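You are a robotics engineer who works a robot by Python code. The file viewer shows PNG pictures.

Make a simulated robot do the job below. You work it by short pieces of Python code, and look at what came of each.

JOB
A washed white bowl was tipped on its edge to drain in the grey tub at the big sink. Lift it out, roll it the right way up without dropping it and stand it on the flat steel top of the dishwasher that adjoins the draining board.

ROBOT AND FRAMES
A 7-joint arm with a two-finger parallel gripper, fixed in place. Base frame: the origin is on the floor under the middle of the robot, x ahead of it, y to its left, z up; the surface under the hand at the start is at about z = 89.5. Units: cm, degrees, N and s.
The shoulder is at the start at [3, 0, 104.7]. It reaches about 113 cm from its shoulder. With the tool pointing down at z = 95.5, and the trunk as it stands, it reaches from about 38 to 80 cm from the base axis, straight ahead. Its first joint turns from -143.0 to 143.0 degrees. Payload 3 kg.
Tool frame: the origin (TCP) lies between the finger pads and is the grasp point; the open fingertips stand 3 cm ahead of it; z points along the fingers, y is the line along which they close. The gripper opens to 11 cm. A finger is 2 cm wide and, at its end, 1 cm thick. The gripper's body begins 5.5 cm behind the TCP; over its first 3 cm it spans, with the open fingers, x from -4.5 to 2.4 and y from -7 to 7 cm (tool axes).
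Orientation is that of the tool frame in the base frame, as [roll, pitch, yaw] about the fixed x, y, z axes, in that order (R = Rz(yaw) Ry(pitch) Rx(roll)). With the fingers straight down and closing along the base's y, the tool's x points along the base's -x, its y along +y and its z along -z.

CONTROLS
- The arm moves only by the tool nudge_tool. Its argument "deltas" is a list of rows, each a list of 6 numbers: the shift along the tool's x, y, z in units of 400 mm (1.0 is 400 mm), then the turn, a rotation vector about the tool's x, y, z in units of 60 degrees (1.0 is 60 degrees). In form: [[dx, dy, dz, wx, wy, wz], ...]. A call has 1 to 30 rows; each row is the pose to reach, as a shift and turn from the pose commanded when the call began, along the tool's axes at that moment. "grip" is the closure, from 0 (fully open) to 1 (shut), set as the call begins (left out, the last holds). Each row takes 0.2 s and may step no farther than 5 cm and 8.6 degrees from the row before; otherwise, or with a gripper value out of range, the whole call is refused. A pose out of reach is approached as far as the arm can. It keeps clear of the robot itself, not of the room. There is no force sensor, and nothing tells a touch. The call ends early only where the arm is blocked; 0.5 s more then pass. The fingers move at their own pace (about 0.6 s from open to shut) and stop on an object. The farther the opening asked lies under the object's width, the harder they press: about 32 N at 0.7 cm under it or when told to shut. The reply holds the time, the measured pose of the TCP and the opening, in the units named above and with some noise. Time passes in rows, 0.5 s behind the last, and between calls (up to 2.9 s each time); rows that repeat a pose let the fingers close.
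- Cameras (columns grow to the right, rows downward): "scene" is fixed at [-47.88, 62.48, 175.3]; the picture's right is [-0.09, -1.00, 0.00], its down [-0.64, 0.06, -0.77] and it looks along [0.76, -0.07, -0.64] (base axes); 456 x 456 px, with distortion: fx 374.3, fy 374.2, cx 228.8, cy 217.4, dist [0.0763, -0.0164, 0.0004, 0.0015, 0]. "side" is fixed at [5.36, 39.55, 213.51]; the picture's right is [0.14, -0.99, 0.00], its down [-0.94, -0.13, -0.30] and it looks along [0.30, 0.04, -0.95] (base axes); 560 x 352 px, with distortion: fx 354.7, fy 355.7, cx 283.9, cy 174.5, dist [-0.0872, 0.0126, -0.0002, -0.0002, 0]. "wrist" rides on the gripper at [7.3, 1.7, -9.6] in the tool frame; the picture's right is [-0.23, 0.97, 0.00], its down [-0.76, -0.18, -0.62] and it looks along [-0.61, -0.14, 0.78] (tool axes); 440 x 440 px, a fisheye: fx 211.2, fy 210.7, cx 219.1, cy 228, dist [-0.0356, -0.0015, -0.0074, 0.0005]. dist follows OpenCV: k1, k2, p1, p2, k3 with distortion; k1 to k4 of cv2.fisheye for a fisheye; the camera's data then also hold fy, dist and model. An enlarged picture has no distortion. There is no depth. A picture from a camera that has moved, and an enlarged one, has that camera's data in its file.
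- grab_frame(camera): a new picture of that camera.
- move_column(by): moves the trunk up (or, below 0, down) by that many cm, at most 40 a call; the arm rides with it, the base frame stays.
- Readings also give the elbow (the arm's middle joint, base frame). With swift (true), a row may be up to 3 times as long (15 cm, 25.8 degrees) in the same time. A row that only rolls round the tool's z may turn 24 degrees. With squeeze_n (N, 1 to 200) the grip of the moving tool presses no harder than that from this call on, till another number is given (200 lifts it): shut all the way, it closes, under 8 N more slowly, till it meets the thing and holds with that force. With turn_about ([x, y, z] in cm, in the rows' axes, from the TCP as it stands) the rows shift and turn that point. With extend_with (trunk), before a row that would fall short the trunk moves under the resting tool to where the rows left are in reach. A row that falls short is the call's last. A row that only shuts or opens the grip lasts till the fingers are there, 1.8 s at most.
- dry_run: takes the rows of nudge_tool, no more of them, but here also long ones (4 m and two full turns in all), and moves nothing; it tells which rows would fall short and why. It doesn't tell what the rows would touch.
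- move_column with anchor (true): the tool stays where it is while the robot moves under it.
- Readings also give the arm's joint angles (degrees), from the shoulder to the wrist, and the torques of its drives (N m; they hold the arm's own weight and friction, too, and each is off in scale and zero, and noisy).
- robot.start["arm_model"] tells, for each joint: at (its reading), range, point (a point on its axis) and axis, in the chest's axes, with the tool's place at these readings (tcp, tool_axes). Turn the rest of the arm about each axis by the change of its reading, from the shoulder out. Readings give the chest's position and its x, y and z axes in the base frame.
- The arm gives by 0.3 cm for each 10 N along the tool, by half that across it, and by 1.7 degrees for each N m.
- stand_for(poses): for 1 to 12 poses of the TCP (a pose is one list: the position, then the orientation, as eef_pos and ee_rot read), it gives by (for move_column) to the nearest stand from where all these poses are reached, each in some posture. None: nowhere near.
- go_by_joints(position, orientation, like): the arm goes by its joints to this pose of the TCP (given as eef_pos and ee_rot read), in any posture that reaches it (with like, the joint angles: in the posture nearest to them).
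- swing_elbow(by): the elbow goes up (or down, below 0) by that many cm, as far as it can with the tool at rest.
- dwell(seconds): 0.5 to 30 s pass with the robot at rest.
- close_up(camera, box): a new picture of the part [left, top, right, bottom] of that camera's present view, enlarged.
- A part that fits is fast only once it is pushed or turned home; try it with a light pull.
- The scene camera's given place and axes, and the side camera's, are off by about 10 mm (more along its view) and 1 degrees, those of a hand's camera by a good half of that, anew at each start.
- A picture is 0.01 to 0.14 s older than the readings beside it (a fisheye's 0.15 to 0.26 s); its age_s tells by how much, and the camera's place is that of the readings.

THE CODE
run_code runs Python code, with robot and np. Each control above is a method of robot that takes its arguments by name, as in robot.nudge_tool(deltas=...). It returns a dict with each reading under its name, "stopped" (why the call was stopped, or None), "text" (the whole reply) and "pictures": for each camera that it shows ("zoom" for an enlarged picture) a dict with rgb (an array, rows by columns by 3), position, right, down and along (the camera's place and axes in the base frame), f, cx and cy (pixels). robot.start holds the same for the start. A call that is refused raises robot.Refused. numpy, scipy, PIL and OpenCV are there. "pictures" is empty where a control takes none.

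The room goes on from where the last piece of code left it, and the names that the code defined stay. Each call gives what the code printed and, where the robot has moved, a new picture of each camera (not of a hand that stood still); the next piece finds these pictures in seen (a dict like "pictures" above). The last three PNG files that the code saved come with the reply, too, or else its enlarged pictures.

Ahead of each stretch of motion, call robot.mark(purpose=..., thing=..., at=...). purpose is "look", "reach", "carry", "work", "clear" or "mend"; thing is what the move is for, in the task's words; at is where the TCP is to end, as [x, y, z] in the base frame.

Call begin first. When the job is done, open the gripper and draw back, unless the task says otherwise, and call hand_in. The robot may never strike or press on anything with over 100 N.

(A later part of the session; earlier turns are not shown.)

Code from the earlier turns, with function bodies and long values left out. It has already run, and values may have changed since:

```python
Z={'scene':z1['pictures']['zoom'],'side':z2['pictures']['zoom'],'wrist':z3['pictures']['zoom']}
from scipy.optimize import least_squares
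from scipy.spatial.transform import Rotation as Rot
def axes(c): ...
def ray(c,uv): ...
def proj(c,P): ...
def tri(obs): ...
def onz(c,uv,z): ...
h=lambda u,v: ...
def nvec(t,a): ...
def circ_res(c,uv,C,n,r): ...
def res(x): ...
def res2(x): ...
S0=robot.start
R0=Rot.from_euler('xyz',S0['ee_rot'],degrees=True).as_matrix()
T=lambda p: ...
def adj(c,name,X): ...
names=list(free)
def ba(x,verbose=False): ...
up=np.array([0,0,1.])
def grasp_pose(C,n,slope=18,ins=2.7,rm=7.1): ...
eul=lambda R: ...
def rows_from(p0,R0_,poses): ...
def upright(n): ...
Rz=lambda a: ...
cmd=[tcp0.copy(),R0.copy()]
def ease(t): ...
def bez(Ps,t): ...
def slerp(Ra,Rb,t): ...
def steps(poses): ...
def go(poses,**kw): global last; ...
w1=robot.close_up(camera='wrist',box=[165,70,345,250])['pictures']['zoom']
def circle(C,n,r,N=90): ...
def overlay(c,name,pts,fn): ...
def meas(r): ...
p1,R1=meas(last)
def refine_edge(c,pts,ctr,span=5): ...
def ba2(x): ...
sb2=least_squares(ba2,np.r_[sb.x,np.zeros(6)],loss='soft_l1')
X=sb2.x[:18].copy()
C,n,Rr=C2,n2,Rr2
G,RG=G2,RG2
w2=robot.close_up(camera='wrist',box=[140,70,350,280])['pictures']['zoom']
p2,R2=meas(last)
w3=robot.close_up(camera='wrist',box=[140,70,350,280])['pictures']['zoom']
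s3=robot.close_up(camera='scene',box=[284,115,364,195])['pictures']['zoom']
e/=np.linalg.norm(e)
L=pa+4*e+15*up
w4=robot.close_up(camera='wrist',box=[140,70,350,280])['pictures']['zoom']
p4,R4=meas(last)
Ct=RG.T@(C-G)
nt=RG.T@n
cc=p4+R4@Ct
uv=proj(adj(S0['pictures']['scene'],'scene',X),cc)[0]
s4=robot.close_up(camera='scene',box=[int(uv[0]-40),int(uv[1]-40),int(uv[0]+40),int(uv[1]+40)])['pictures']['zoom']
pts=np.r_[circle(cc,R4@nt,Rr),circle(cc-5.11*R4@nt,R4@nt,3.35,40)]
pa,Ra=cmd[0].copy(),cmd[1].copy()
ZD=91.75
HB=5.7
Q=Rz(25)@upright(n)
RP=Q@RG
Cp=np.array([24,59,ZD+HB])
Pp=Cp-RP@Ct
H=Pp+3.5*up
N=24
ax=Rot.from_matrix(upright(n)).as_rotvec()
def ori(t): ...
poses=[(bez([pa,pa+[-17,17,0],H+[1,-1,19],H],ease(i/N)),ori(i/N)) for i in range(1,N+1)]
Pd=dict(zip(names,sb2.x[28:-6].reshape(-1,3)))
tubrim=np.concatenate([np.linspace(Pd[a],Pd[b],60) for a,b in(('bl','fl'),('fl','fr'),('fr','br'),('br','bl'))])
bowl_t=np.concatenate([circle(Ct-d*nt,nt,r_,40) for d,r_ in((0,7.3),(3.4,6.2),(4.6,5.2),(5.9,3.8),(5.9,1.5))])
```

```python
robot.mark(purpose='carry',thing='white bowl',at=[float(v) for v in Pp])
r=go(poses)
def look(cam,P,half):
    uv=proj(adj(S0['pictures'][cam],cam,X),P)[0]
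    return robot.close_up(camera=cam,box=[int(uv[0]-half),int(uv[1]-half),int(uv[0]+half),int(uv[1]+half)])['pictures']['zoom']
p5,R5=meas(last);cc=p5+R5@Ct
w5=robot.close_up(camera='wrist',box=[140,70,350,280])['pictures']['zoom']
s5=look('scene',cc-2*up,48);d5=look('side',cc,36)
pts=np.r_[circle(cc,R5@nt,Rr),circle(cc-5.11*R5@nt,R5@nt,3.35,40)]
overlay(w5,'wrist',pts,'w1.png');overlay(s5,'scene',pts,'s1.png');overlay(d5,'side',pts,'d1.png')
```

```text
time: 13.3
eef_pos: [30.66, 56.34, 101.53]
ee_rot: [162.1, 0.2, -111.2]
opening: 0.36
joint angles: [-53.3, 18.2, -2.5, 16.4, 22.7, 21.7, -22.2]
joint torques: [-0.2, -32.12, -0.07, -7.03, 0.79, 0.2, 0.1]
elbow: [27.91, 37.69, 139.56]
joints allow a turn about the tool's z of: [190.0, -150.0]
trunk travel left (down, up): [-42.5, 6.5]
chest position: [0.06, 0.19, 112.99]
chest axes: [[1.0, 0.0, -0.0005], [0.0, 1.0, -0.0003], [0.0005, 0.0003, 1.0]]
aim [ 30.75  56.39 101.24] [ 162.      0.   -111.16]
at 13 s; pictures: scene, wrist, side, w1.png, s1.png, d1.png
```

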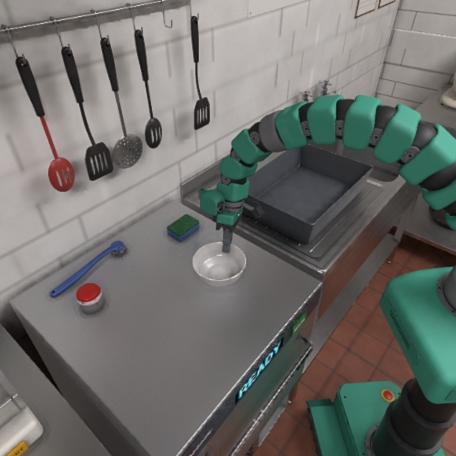

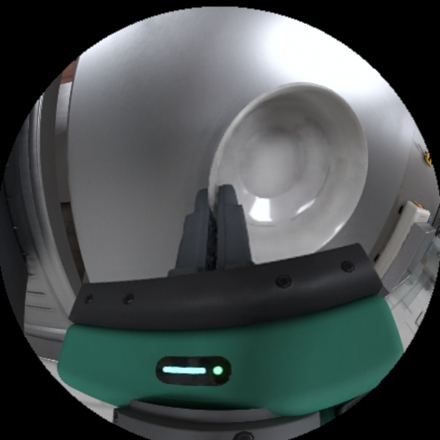

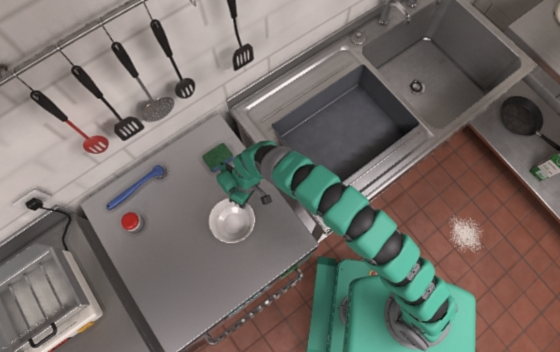

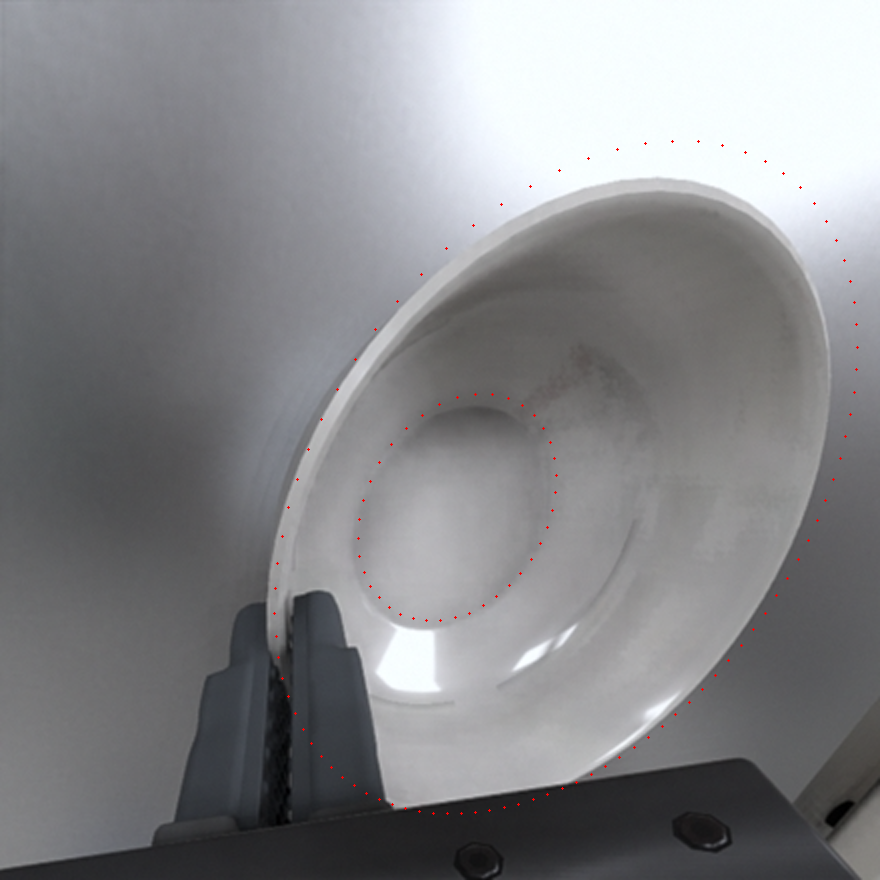

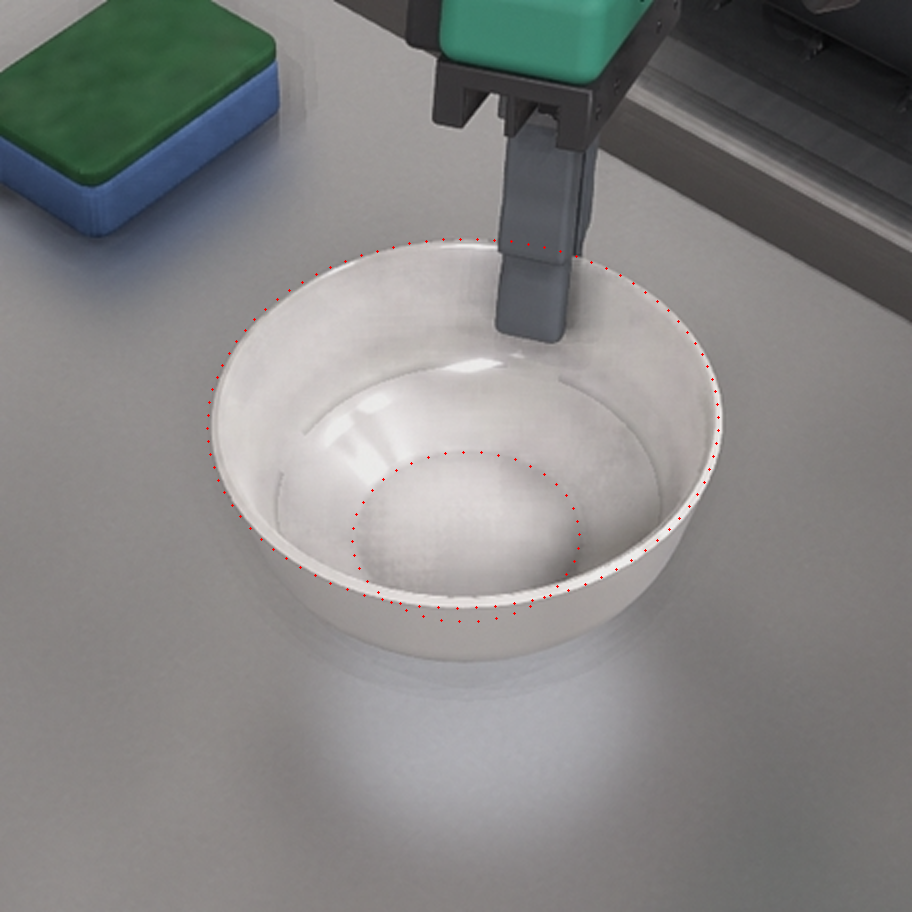

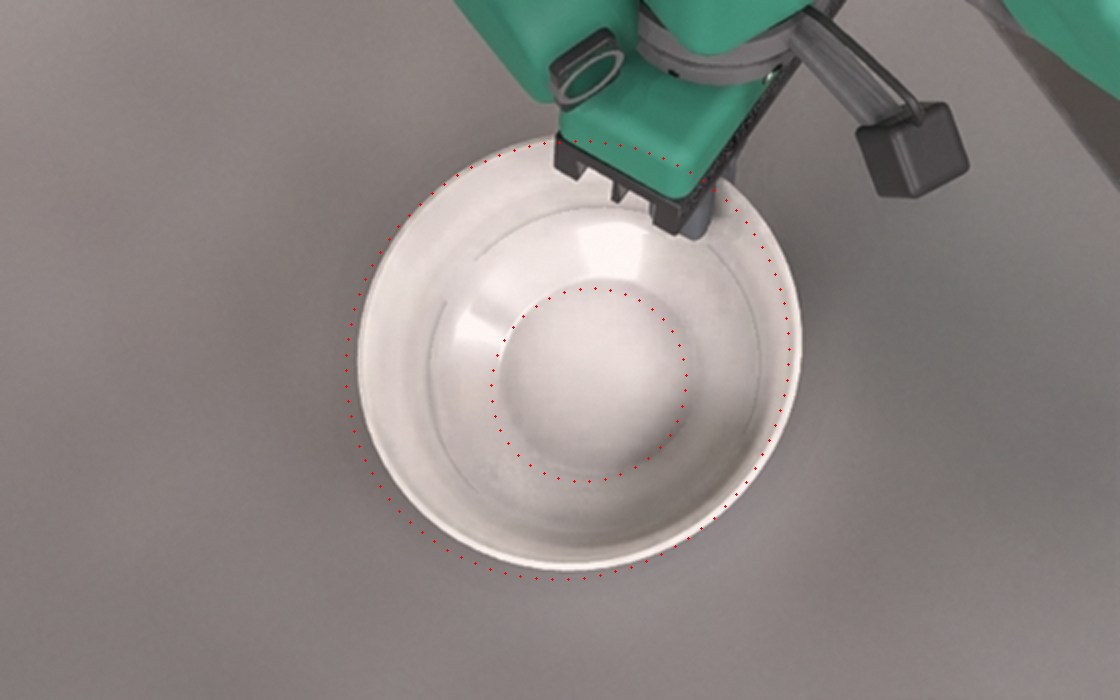

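```python
sp=(np.array([(440,241),(380,249),(320,272),(260,312),(222,370),(211,430),(228,495),(280,557),(350,593),(450,608),(540,598),(620,568),(685,517),(716,460),(722,405),(703,345),(660,297),(600,264)])-.5)/2
dp=(np.array([(540,136),(480,159),(420,204),(378,265),(358,350),(368,425),(410,497),(480,551),(565,571),(650,557),(720,518),(775,450),(801,360),(793,280),(765,218)])-.5)/2
s5a,d5a=adj(s5,'scene',X),adj(d5,'side',X)
sp2=refine_edge(s5,sp,None,2);dp2=refine_edge(d5,dp,None,2)
def f(x):
    n_=np.array([x[3],x[4],1]);n_/=np.linalg.norm(n_)
    return np.r_[circ_res(s5a,sp2,x[:3],n_,x[5]),circ_res(d5a,dp2,x[:3]+[0,x[6],0],n_,x[5])]
q=least_squares(f,np.r_[cc,0,0,7.3,0],loss='soft_l1',f_scale=.05);print(q.x[:3],np.degrees(q.x[3:5]),q.x[5:],np.std(q.fun),'pred',cmd[0]+cmd[1]@Ct)
g=robot.grab_frame(camera='wrist');print(g['text']);print(g['pictures']['wrist']['position'],cmd[0]+cmd[1]@[7.3,1.7,-9.6])
# in-hand fit from the wrist picture, in tool axes
wt=dict(w5);wt['position']=np.array([7.3,1.7,-9.6]);At=(axes(w1)@R1+axes(Z['wrist'])@R0+axes(w4)@R4+axes(w2)@R2)/4
wt['right'],wt['down'],wt['along']=At;wta=adj(wt,'wrist',X)
wp=(np.array([(655,177),(580,187),(510,219),(440,272),(380,335),(268,610),(600,768),(680,703),(745,630),(795,550),(825,450),(829,350),(808,265),(765,210),(710,184)])-.5)/2
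def f2(x):
    n_=nt+np.array([x[3],x[4],0]);n_/=np.linalg.norm(n_);return circ_res(wta,wp,x[:3],n_,Rr)
q2=least_squares(f2,np.r_[Ct,0,0]);n_=nt+np.r_[q2.x[3:],0];n_/=np.linalg.norm(n_);print(q2.x[:3],Ct,np.degrees(cmd[1]@n_)[:2],cmd[0]+cmd[1]@q2.x[:3],np.std(q2.fun))
# foot depth from the way it leaned on the tub wall
wn=np.cross(Pd['br']-Pd['fr'],up);wn/=np.linalg.norm(wn);wn*=np.sign(wn@e);print(wn,(C-Pd['fr'])@wn,(Pd['fbr']-Pd['fr'])@wn)
```

```text
[ 24.34  58.83 100.79] [ 0.01 -0.05] [ 7.35 -0.12] 0.019429581278649386 pred [ 24.    59.   100.95]
taken
[ 29.3   49.26 111.05] [ 29.38  49.09 110.89]
[-0.11  6.59  2.67] [-0.    6.8   2.51] [ 0.48 -0.69] [ 24.18  59.05 100.73] 0.048627318387705926
[-0.7   0.71 -0.  ] 7.120526154448776 1.800974160161448
at 13 s; pictures: none, as the robot has not moved
```

```python
pa,Ra=cmd[0].copy(),cmd[1].copy()
Pp=pa-3.55*up
N=6
poses=[(pa+(Pp-pa)*(1-(1-ease(i/N))**1.4),Ra) for i in range(1,N+1)]
robot.mark(purpose='carry',thing='white bowl',at=[float(v) for v in Pp])
r=go(poses)
def fit_rim(cc,tag):
    s_=look('scene',cc-2*up,48);d_=look('side',cc,36)
    sa,da=adj(s_,'scene',X),adj(d_,'side',X)
    # carry the earlier outline points over to the new place
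    def carry(c0,pts,c1):
        P=onz(c0,pts,q.x[2]);return proj(c1,P+(cc-q.x[:3]))
    a=refine_edge(s_,carry(s5a,sp2,sa),None,4);b=refine_edge(d_,carry(d5a,dp2,da),None,4)
    def f(x):
        n_=np.array([x[3],x[4],1]);n_/=np.linalg.norm(n_)
        return np.r_[circ_res(sa,a,x[:3],n_,x[5]),circ_res(da,b,x[:3]+[0,x[6],0],n_,x[5])]
    k=least_squares(f,np.r_[cc,0,0,7.3,0],loss='soft_l1',f_scale=.05);print(tag,k.x[:3],np.degrees(k.x[3:5]),k.x[5:],np.std(k.fun))
    overlay(s_,'scene',[],'s1.png');overlay(d_,'side',[],'d1.png');return k.x
k6=fit_rim(q.x[:3]-3.45*up,'down')
w6=robot.close_up(camera='wrist',box=[140,70,350,280])['pictures']['zoom'];overlay(w6,'wrist',[],'w1.png')
```

```text
time: 14.8
eef_pos: [30.67, 56.33, 98.39]
ee_rot: [161.3, 0.1, -111.0]
opening: 0.36
joint angles: [-53.4, 19.3, -2.1, 16.4, 23.2, 20.9, -23.9]
joint torques: [-1.82, -3.44, -3.72, 5.11, 0.34, -2.41, 0.15]
elbow: [28.88, 37.98, 136.71]
joints allow a turn about the tool's z of: [190.0, -150.0]
trunk travel left (down, up): [-42.5, 6.5]
chest position: [0.02, 0.08, 113.03]
chest axes: [[1.0, 0.0, -0.0001], [0.0, 1.0, 0.0006], [0.0001, -0.0006, 1.0]]
aim [30.75 56.39 97.69] [ 162.      0.   -111.16]
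down [24.49 58.81 97.41] [-1.22  0.75] [ 7.37 -0.09] 0.14050151212087617
at 15 s; pictures: scene, wrist, side, s1.png, d1.png, w1.png
```

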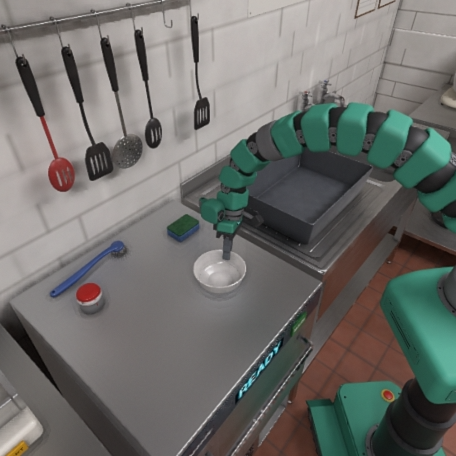

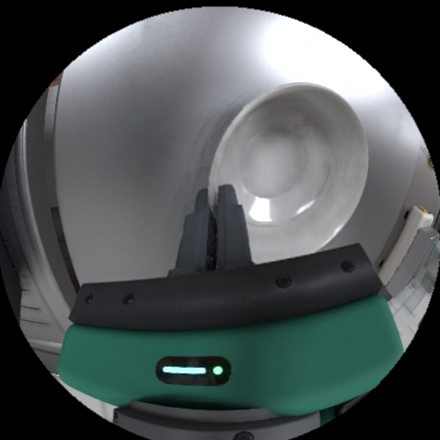

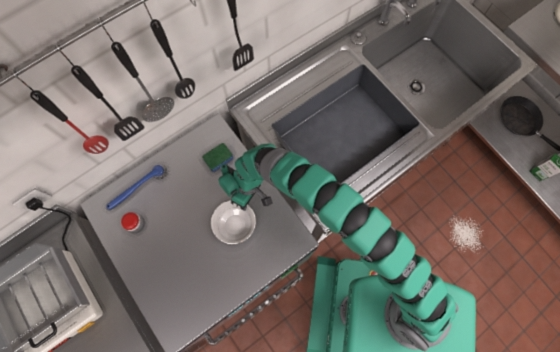

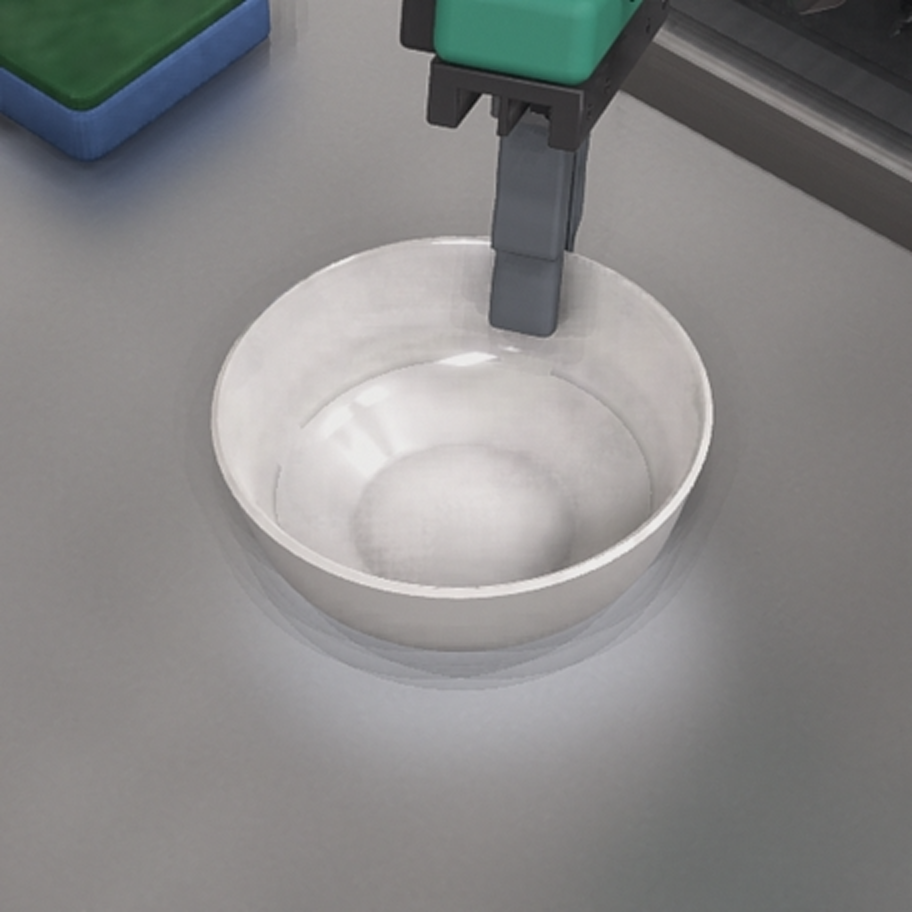

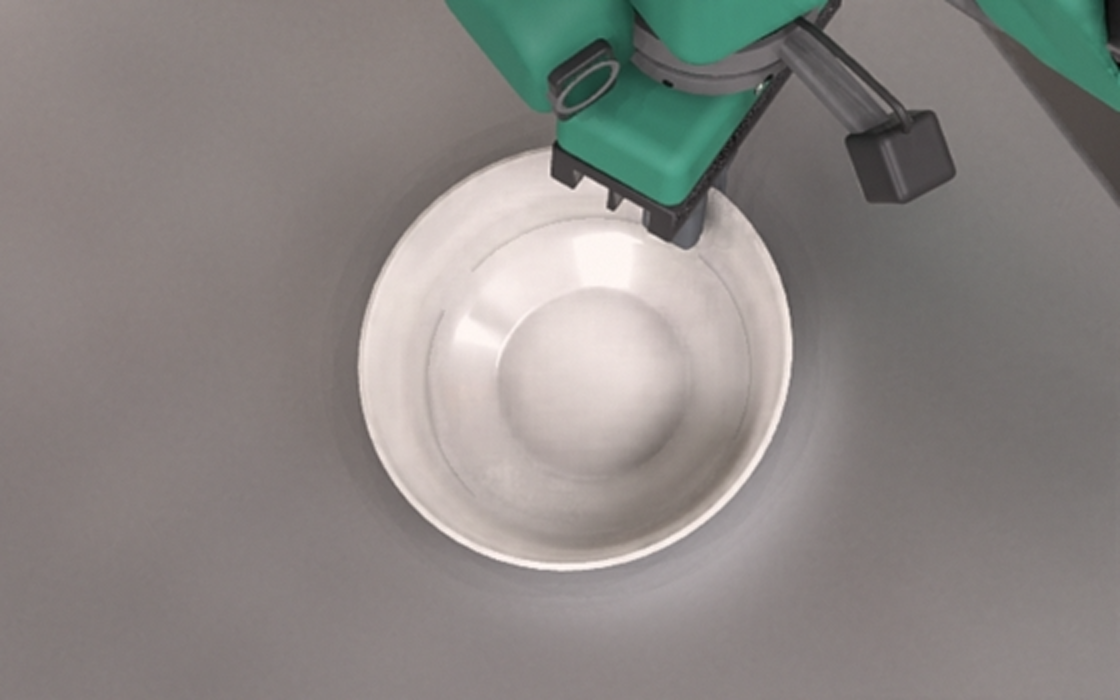

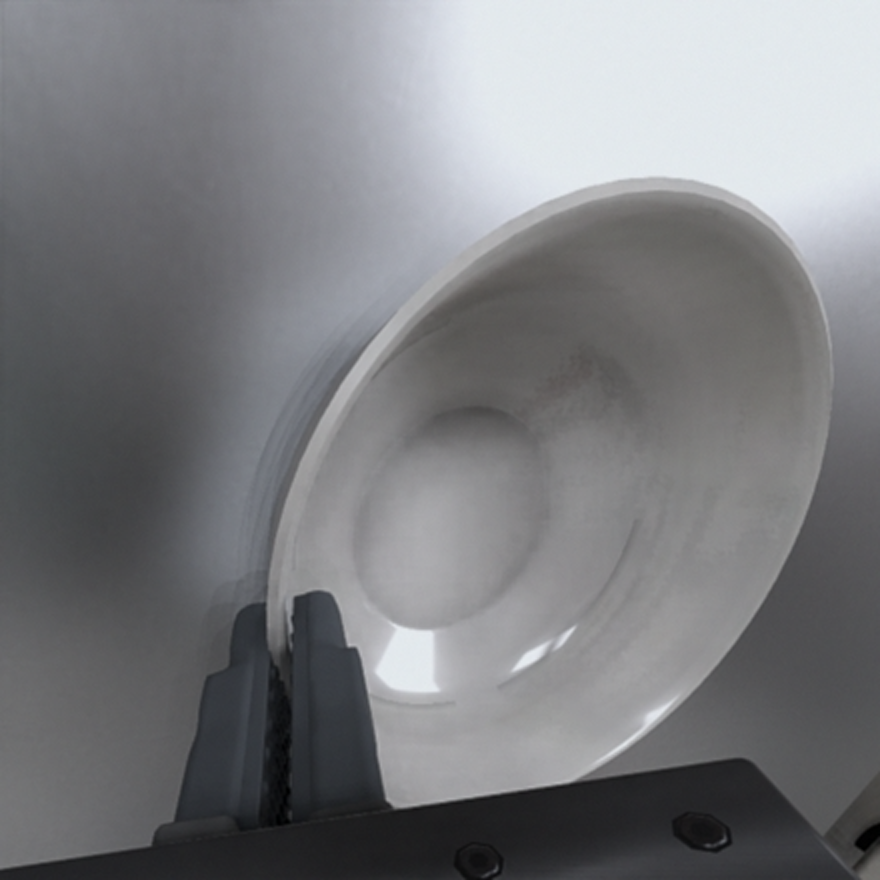

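```python
pa,Ra=cmd[0].copy(),cmd[1].copy()
E=pa-7*Ra[:,2]+13*up
robot.mark(purpose='clear',thing='white bowl',at=[float(v) for v in E])
r=go([(pa+0.4*up,Ra)],grip=0.62)
assert r['opening']>3, r['opening']
pa=cmd[0].copy();N=8
poses=[(bez([pa,pa-8*Ra[:,2],E],np.sin(np.pi/2*(i/N)**1.35)**1.15),Ra) for i in range(1,N+1)]
print(steps(poses),poses[0][0]-pa,poses[1][0]-pa)
r=go(poses,grip=0.0)
k7=fit_rim(np.array([24.4,58.8,97.6]),'final')
```

```text
time: 15.5
eef_pos: [30.76, 56.45, 98.28]
ee_rot: [161.7, 0.0, -111.0]
opening: 4.14
joint angles: [-53.5, 19.2, -2.3, 16.5, 23.1, 20.7, -23.7]
joint torques: [-0.71, -27.33, -1.29, -4.1, 0.54, 0.02, 0.14]
elbow: [28.71, 38.45, 136.63]
joints allow a turn about the tool's z of: [190.0, -150.0]
trunk travel left (down, up): [-42.5, 6.5]
chest position: [0.06, -0.11, 112.93]
chest axes: [[1.0, 0.0, -0.0005], [0.0, 1.0, -0.0001], [0.0005, 0.0001, 1.0]]
aim [30.75 56.39 98.09] [ 162.      0.   -111.16]
(np.float64(3.545543170901674), np.float64(0.0)) [ 0.3  -0.11  1.03] [ 0.79 -0.31  3.09]
time: 17.6
eef_pos: [32.64, 55.67, 117.57]
ee_rot: [162.0, 0.3, -111.2]
opening: 11.0
joint angles: [-50.1, 15.6, -2.8, 12.2, 21.2, 29.7, -16.1]
joint torques: [-0.75, -26.11, -0.48, -4.02, 0.82, -0.08, 0.02]
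elbow: [27.13, 33.61, 147.78]
joints allow a turn about the tool's z of: [180.0, -150.0]
trunk travel left (down, up): [-42.5, 6.5]
chest position: [0.06, -0.11, 112.94]
chest axes: [[1.0, 0.0, -0.0004], [0.0, 1.0, -0.0001], [0.0004, 0.0001, 1.0]]
aim [ 32.77  55.61 117.34] [ 162.      0.   -111.16]
final [24.3  58.77 97.74] [0.   0.25] [ 7.35 -0.09] 0.03993979937893809
at 18 s; pictures: scene, wrist, side, s1.png, d1.png
```

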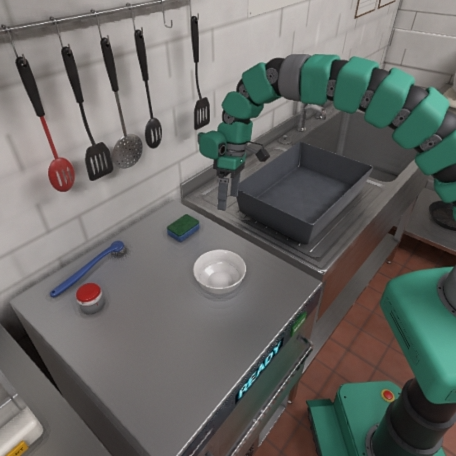

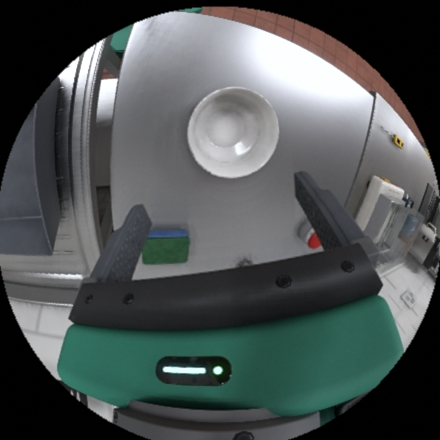

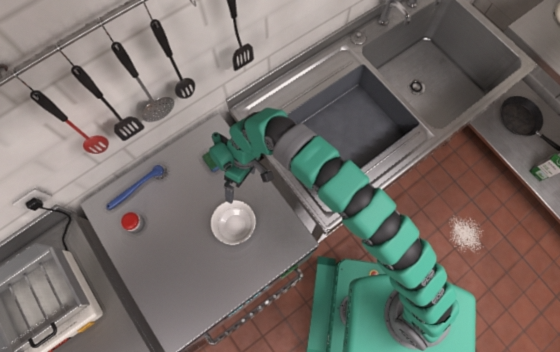

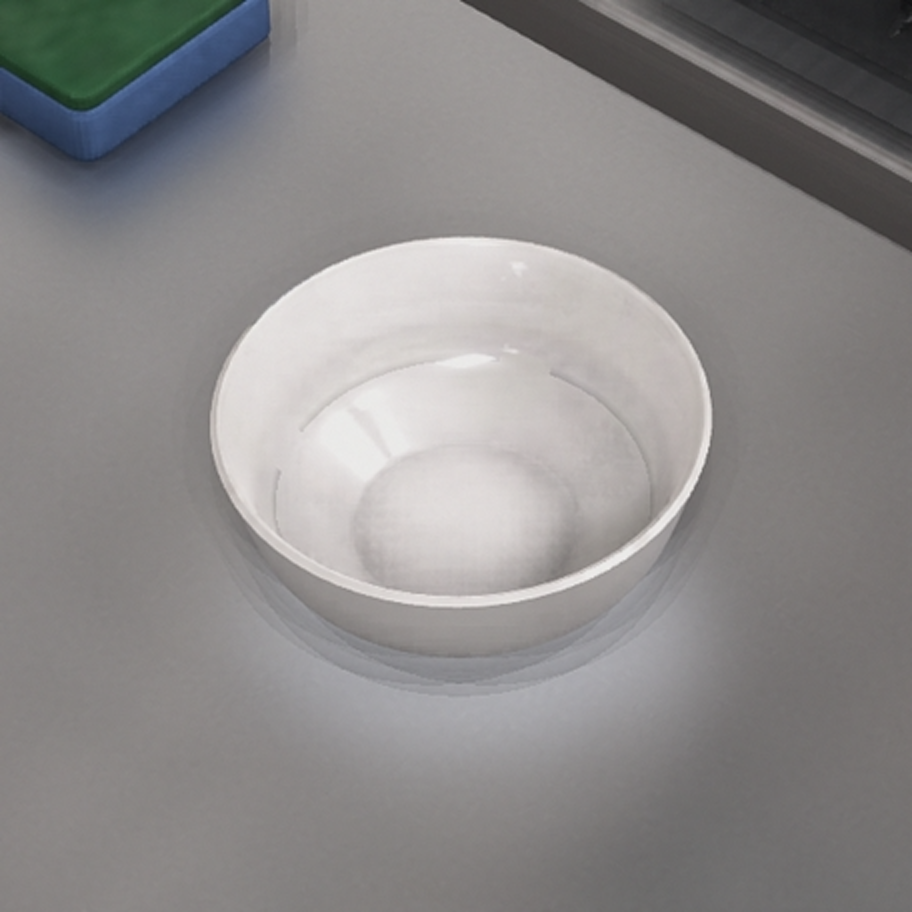

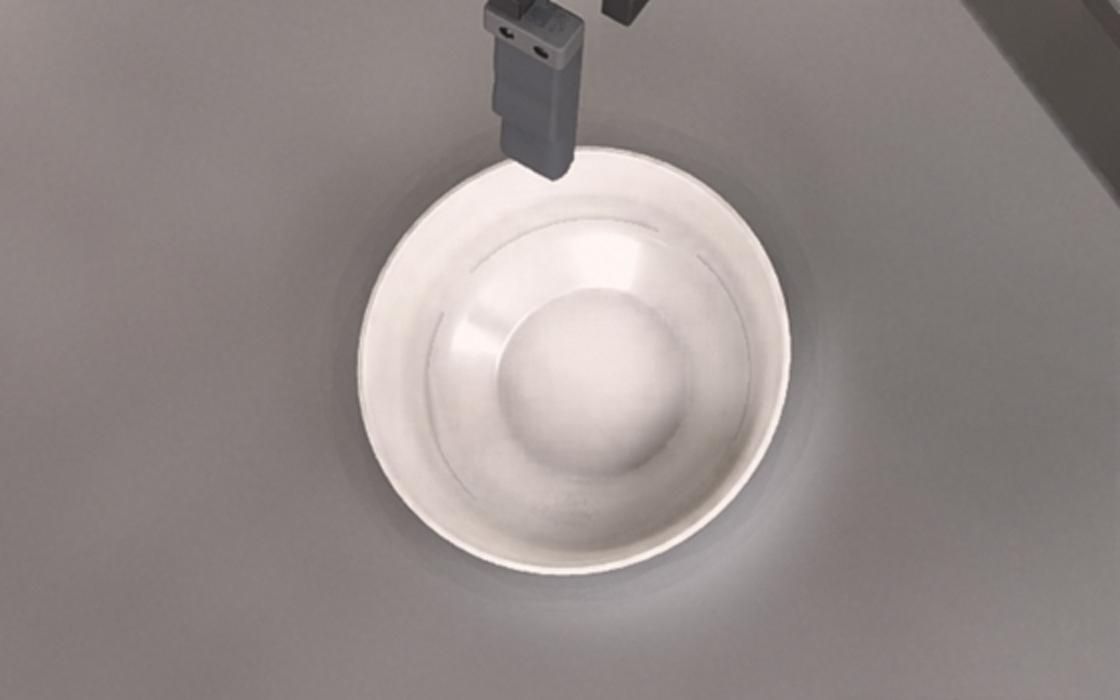

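Request:
hand_in()

```text
Handed in.
```

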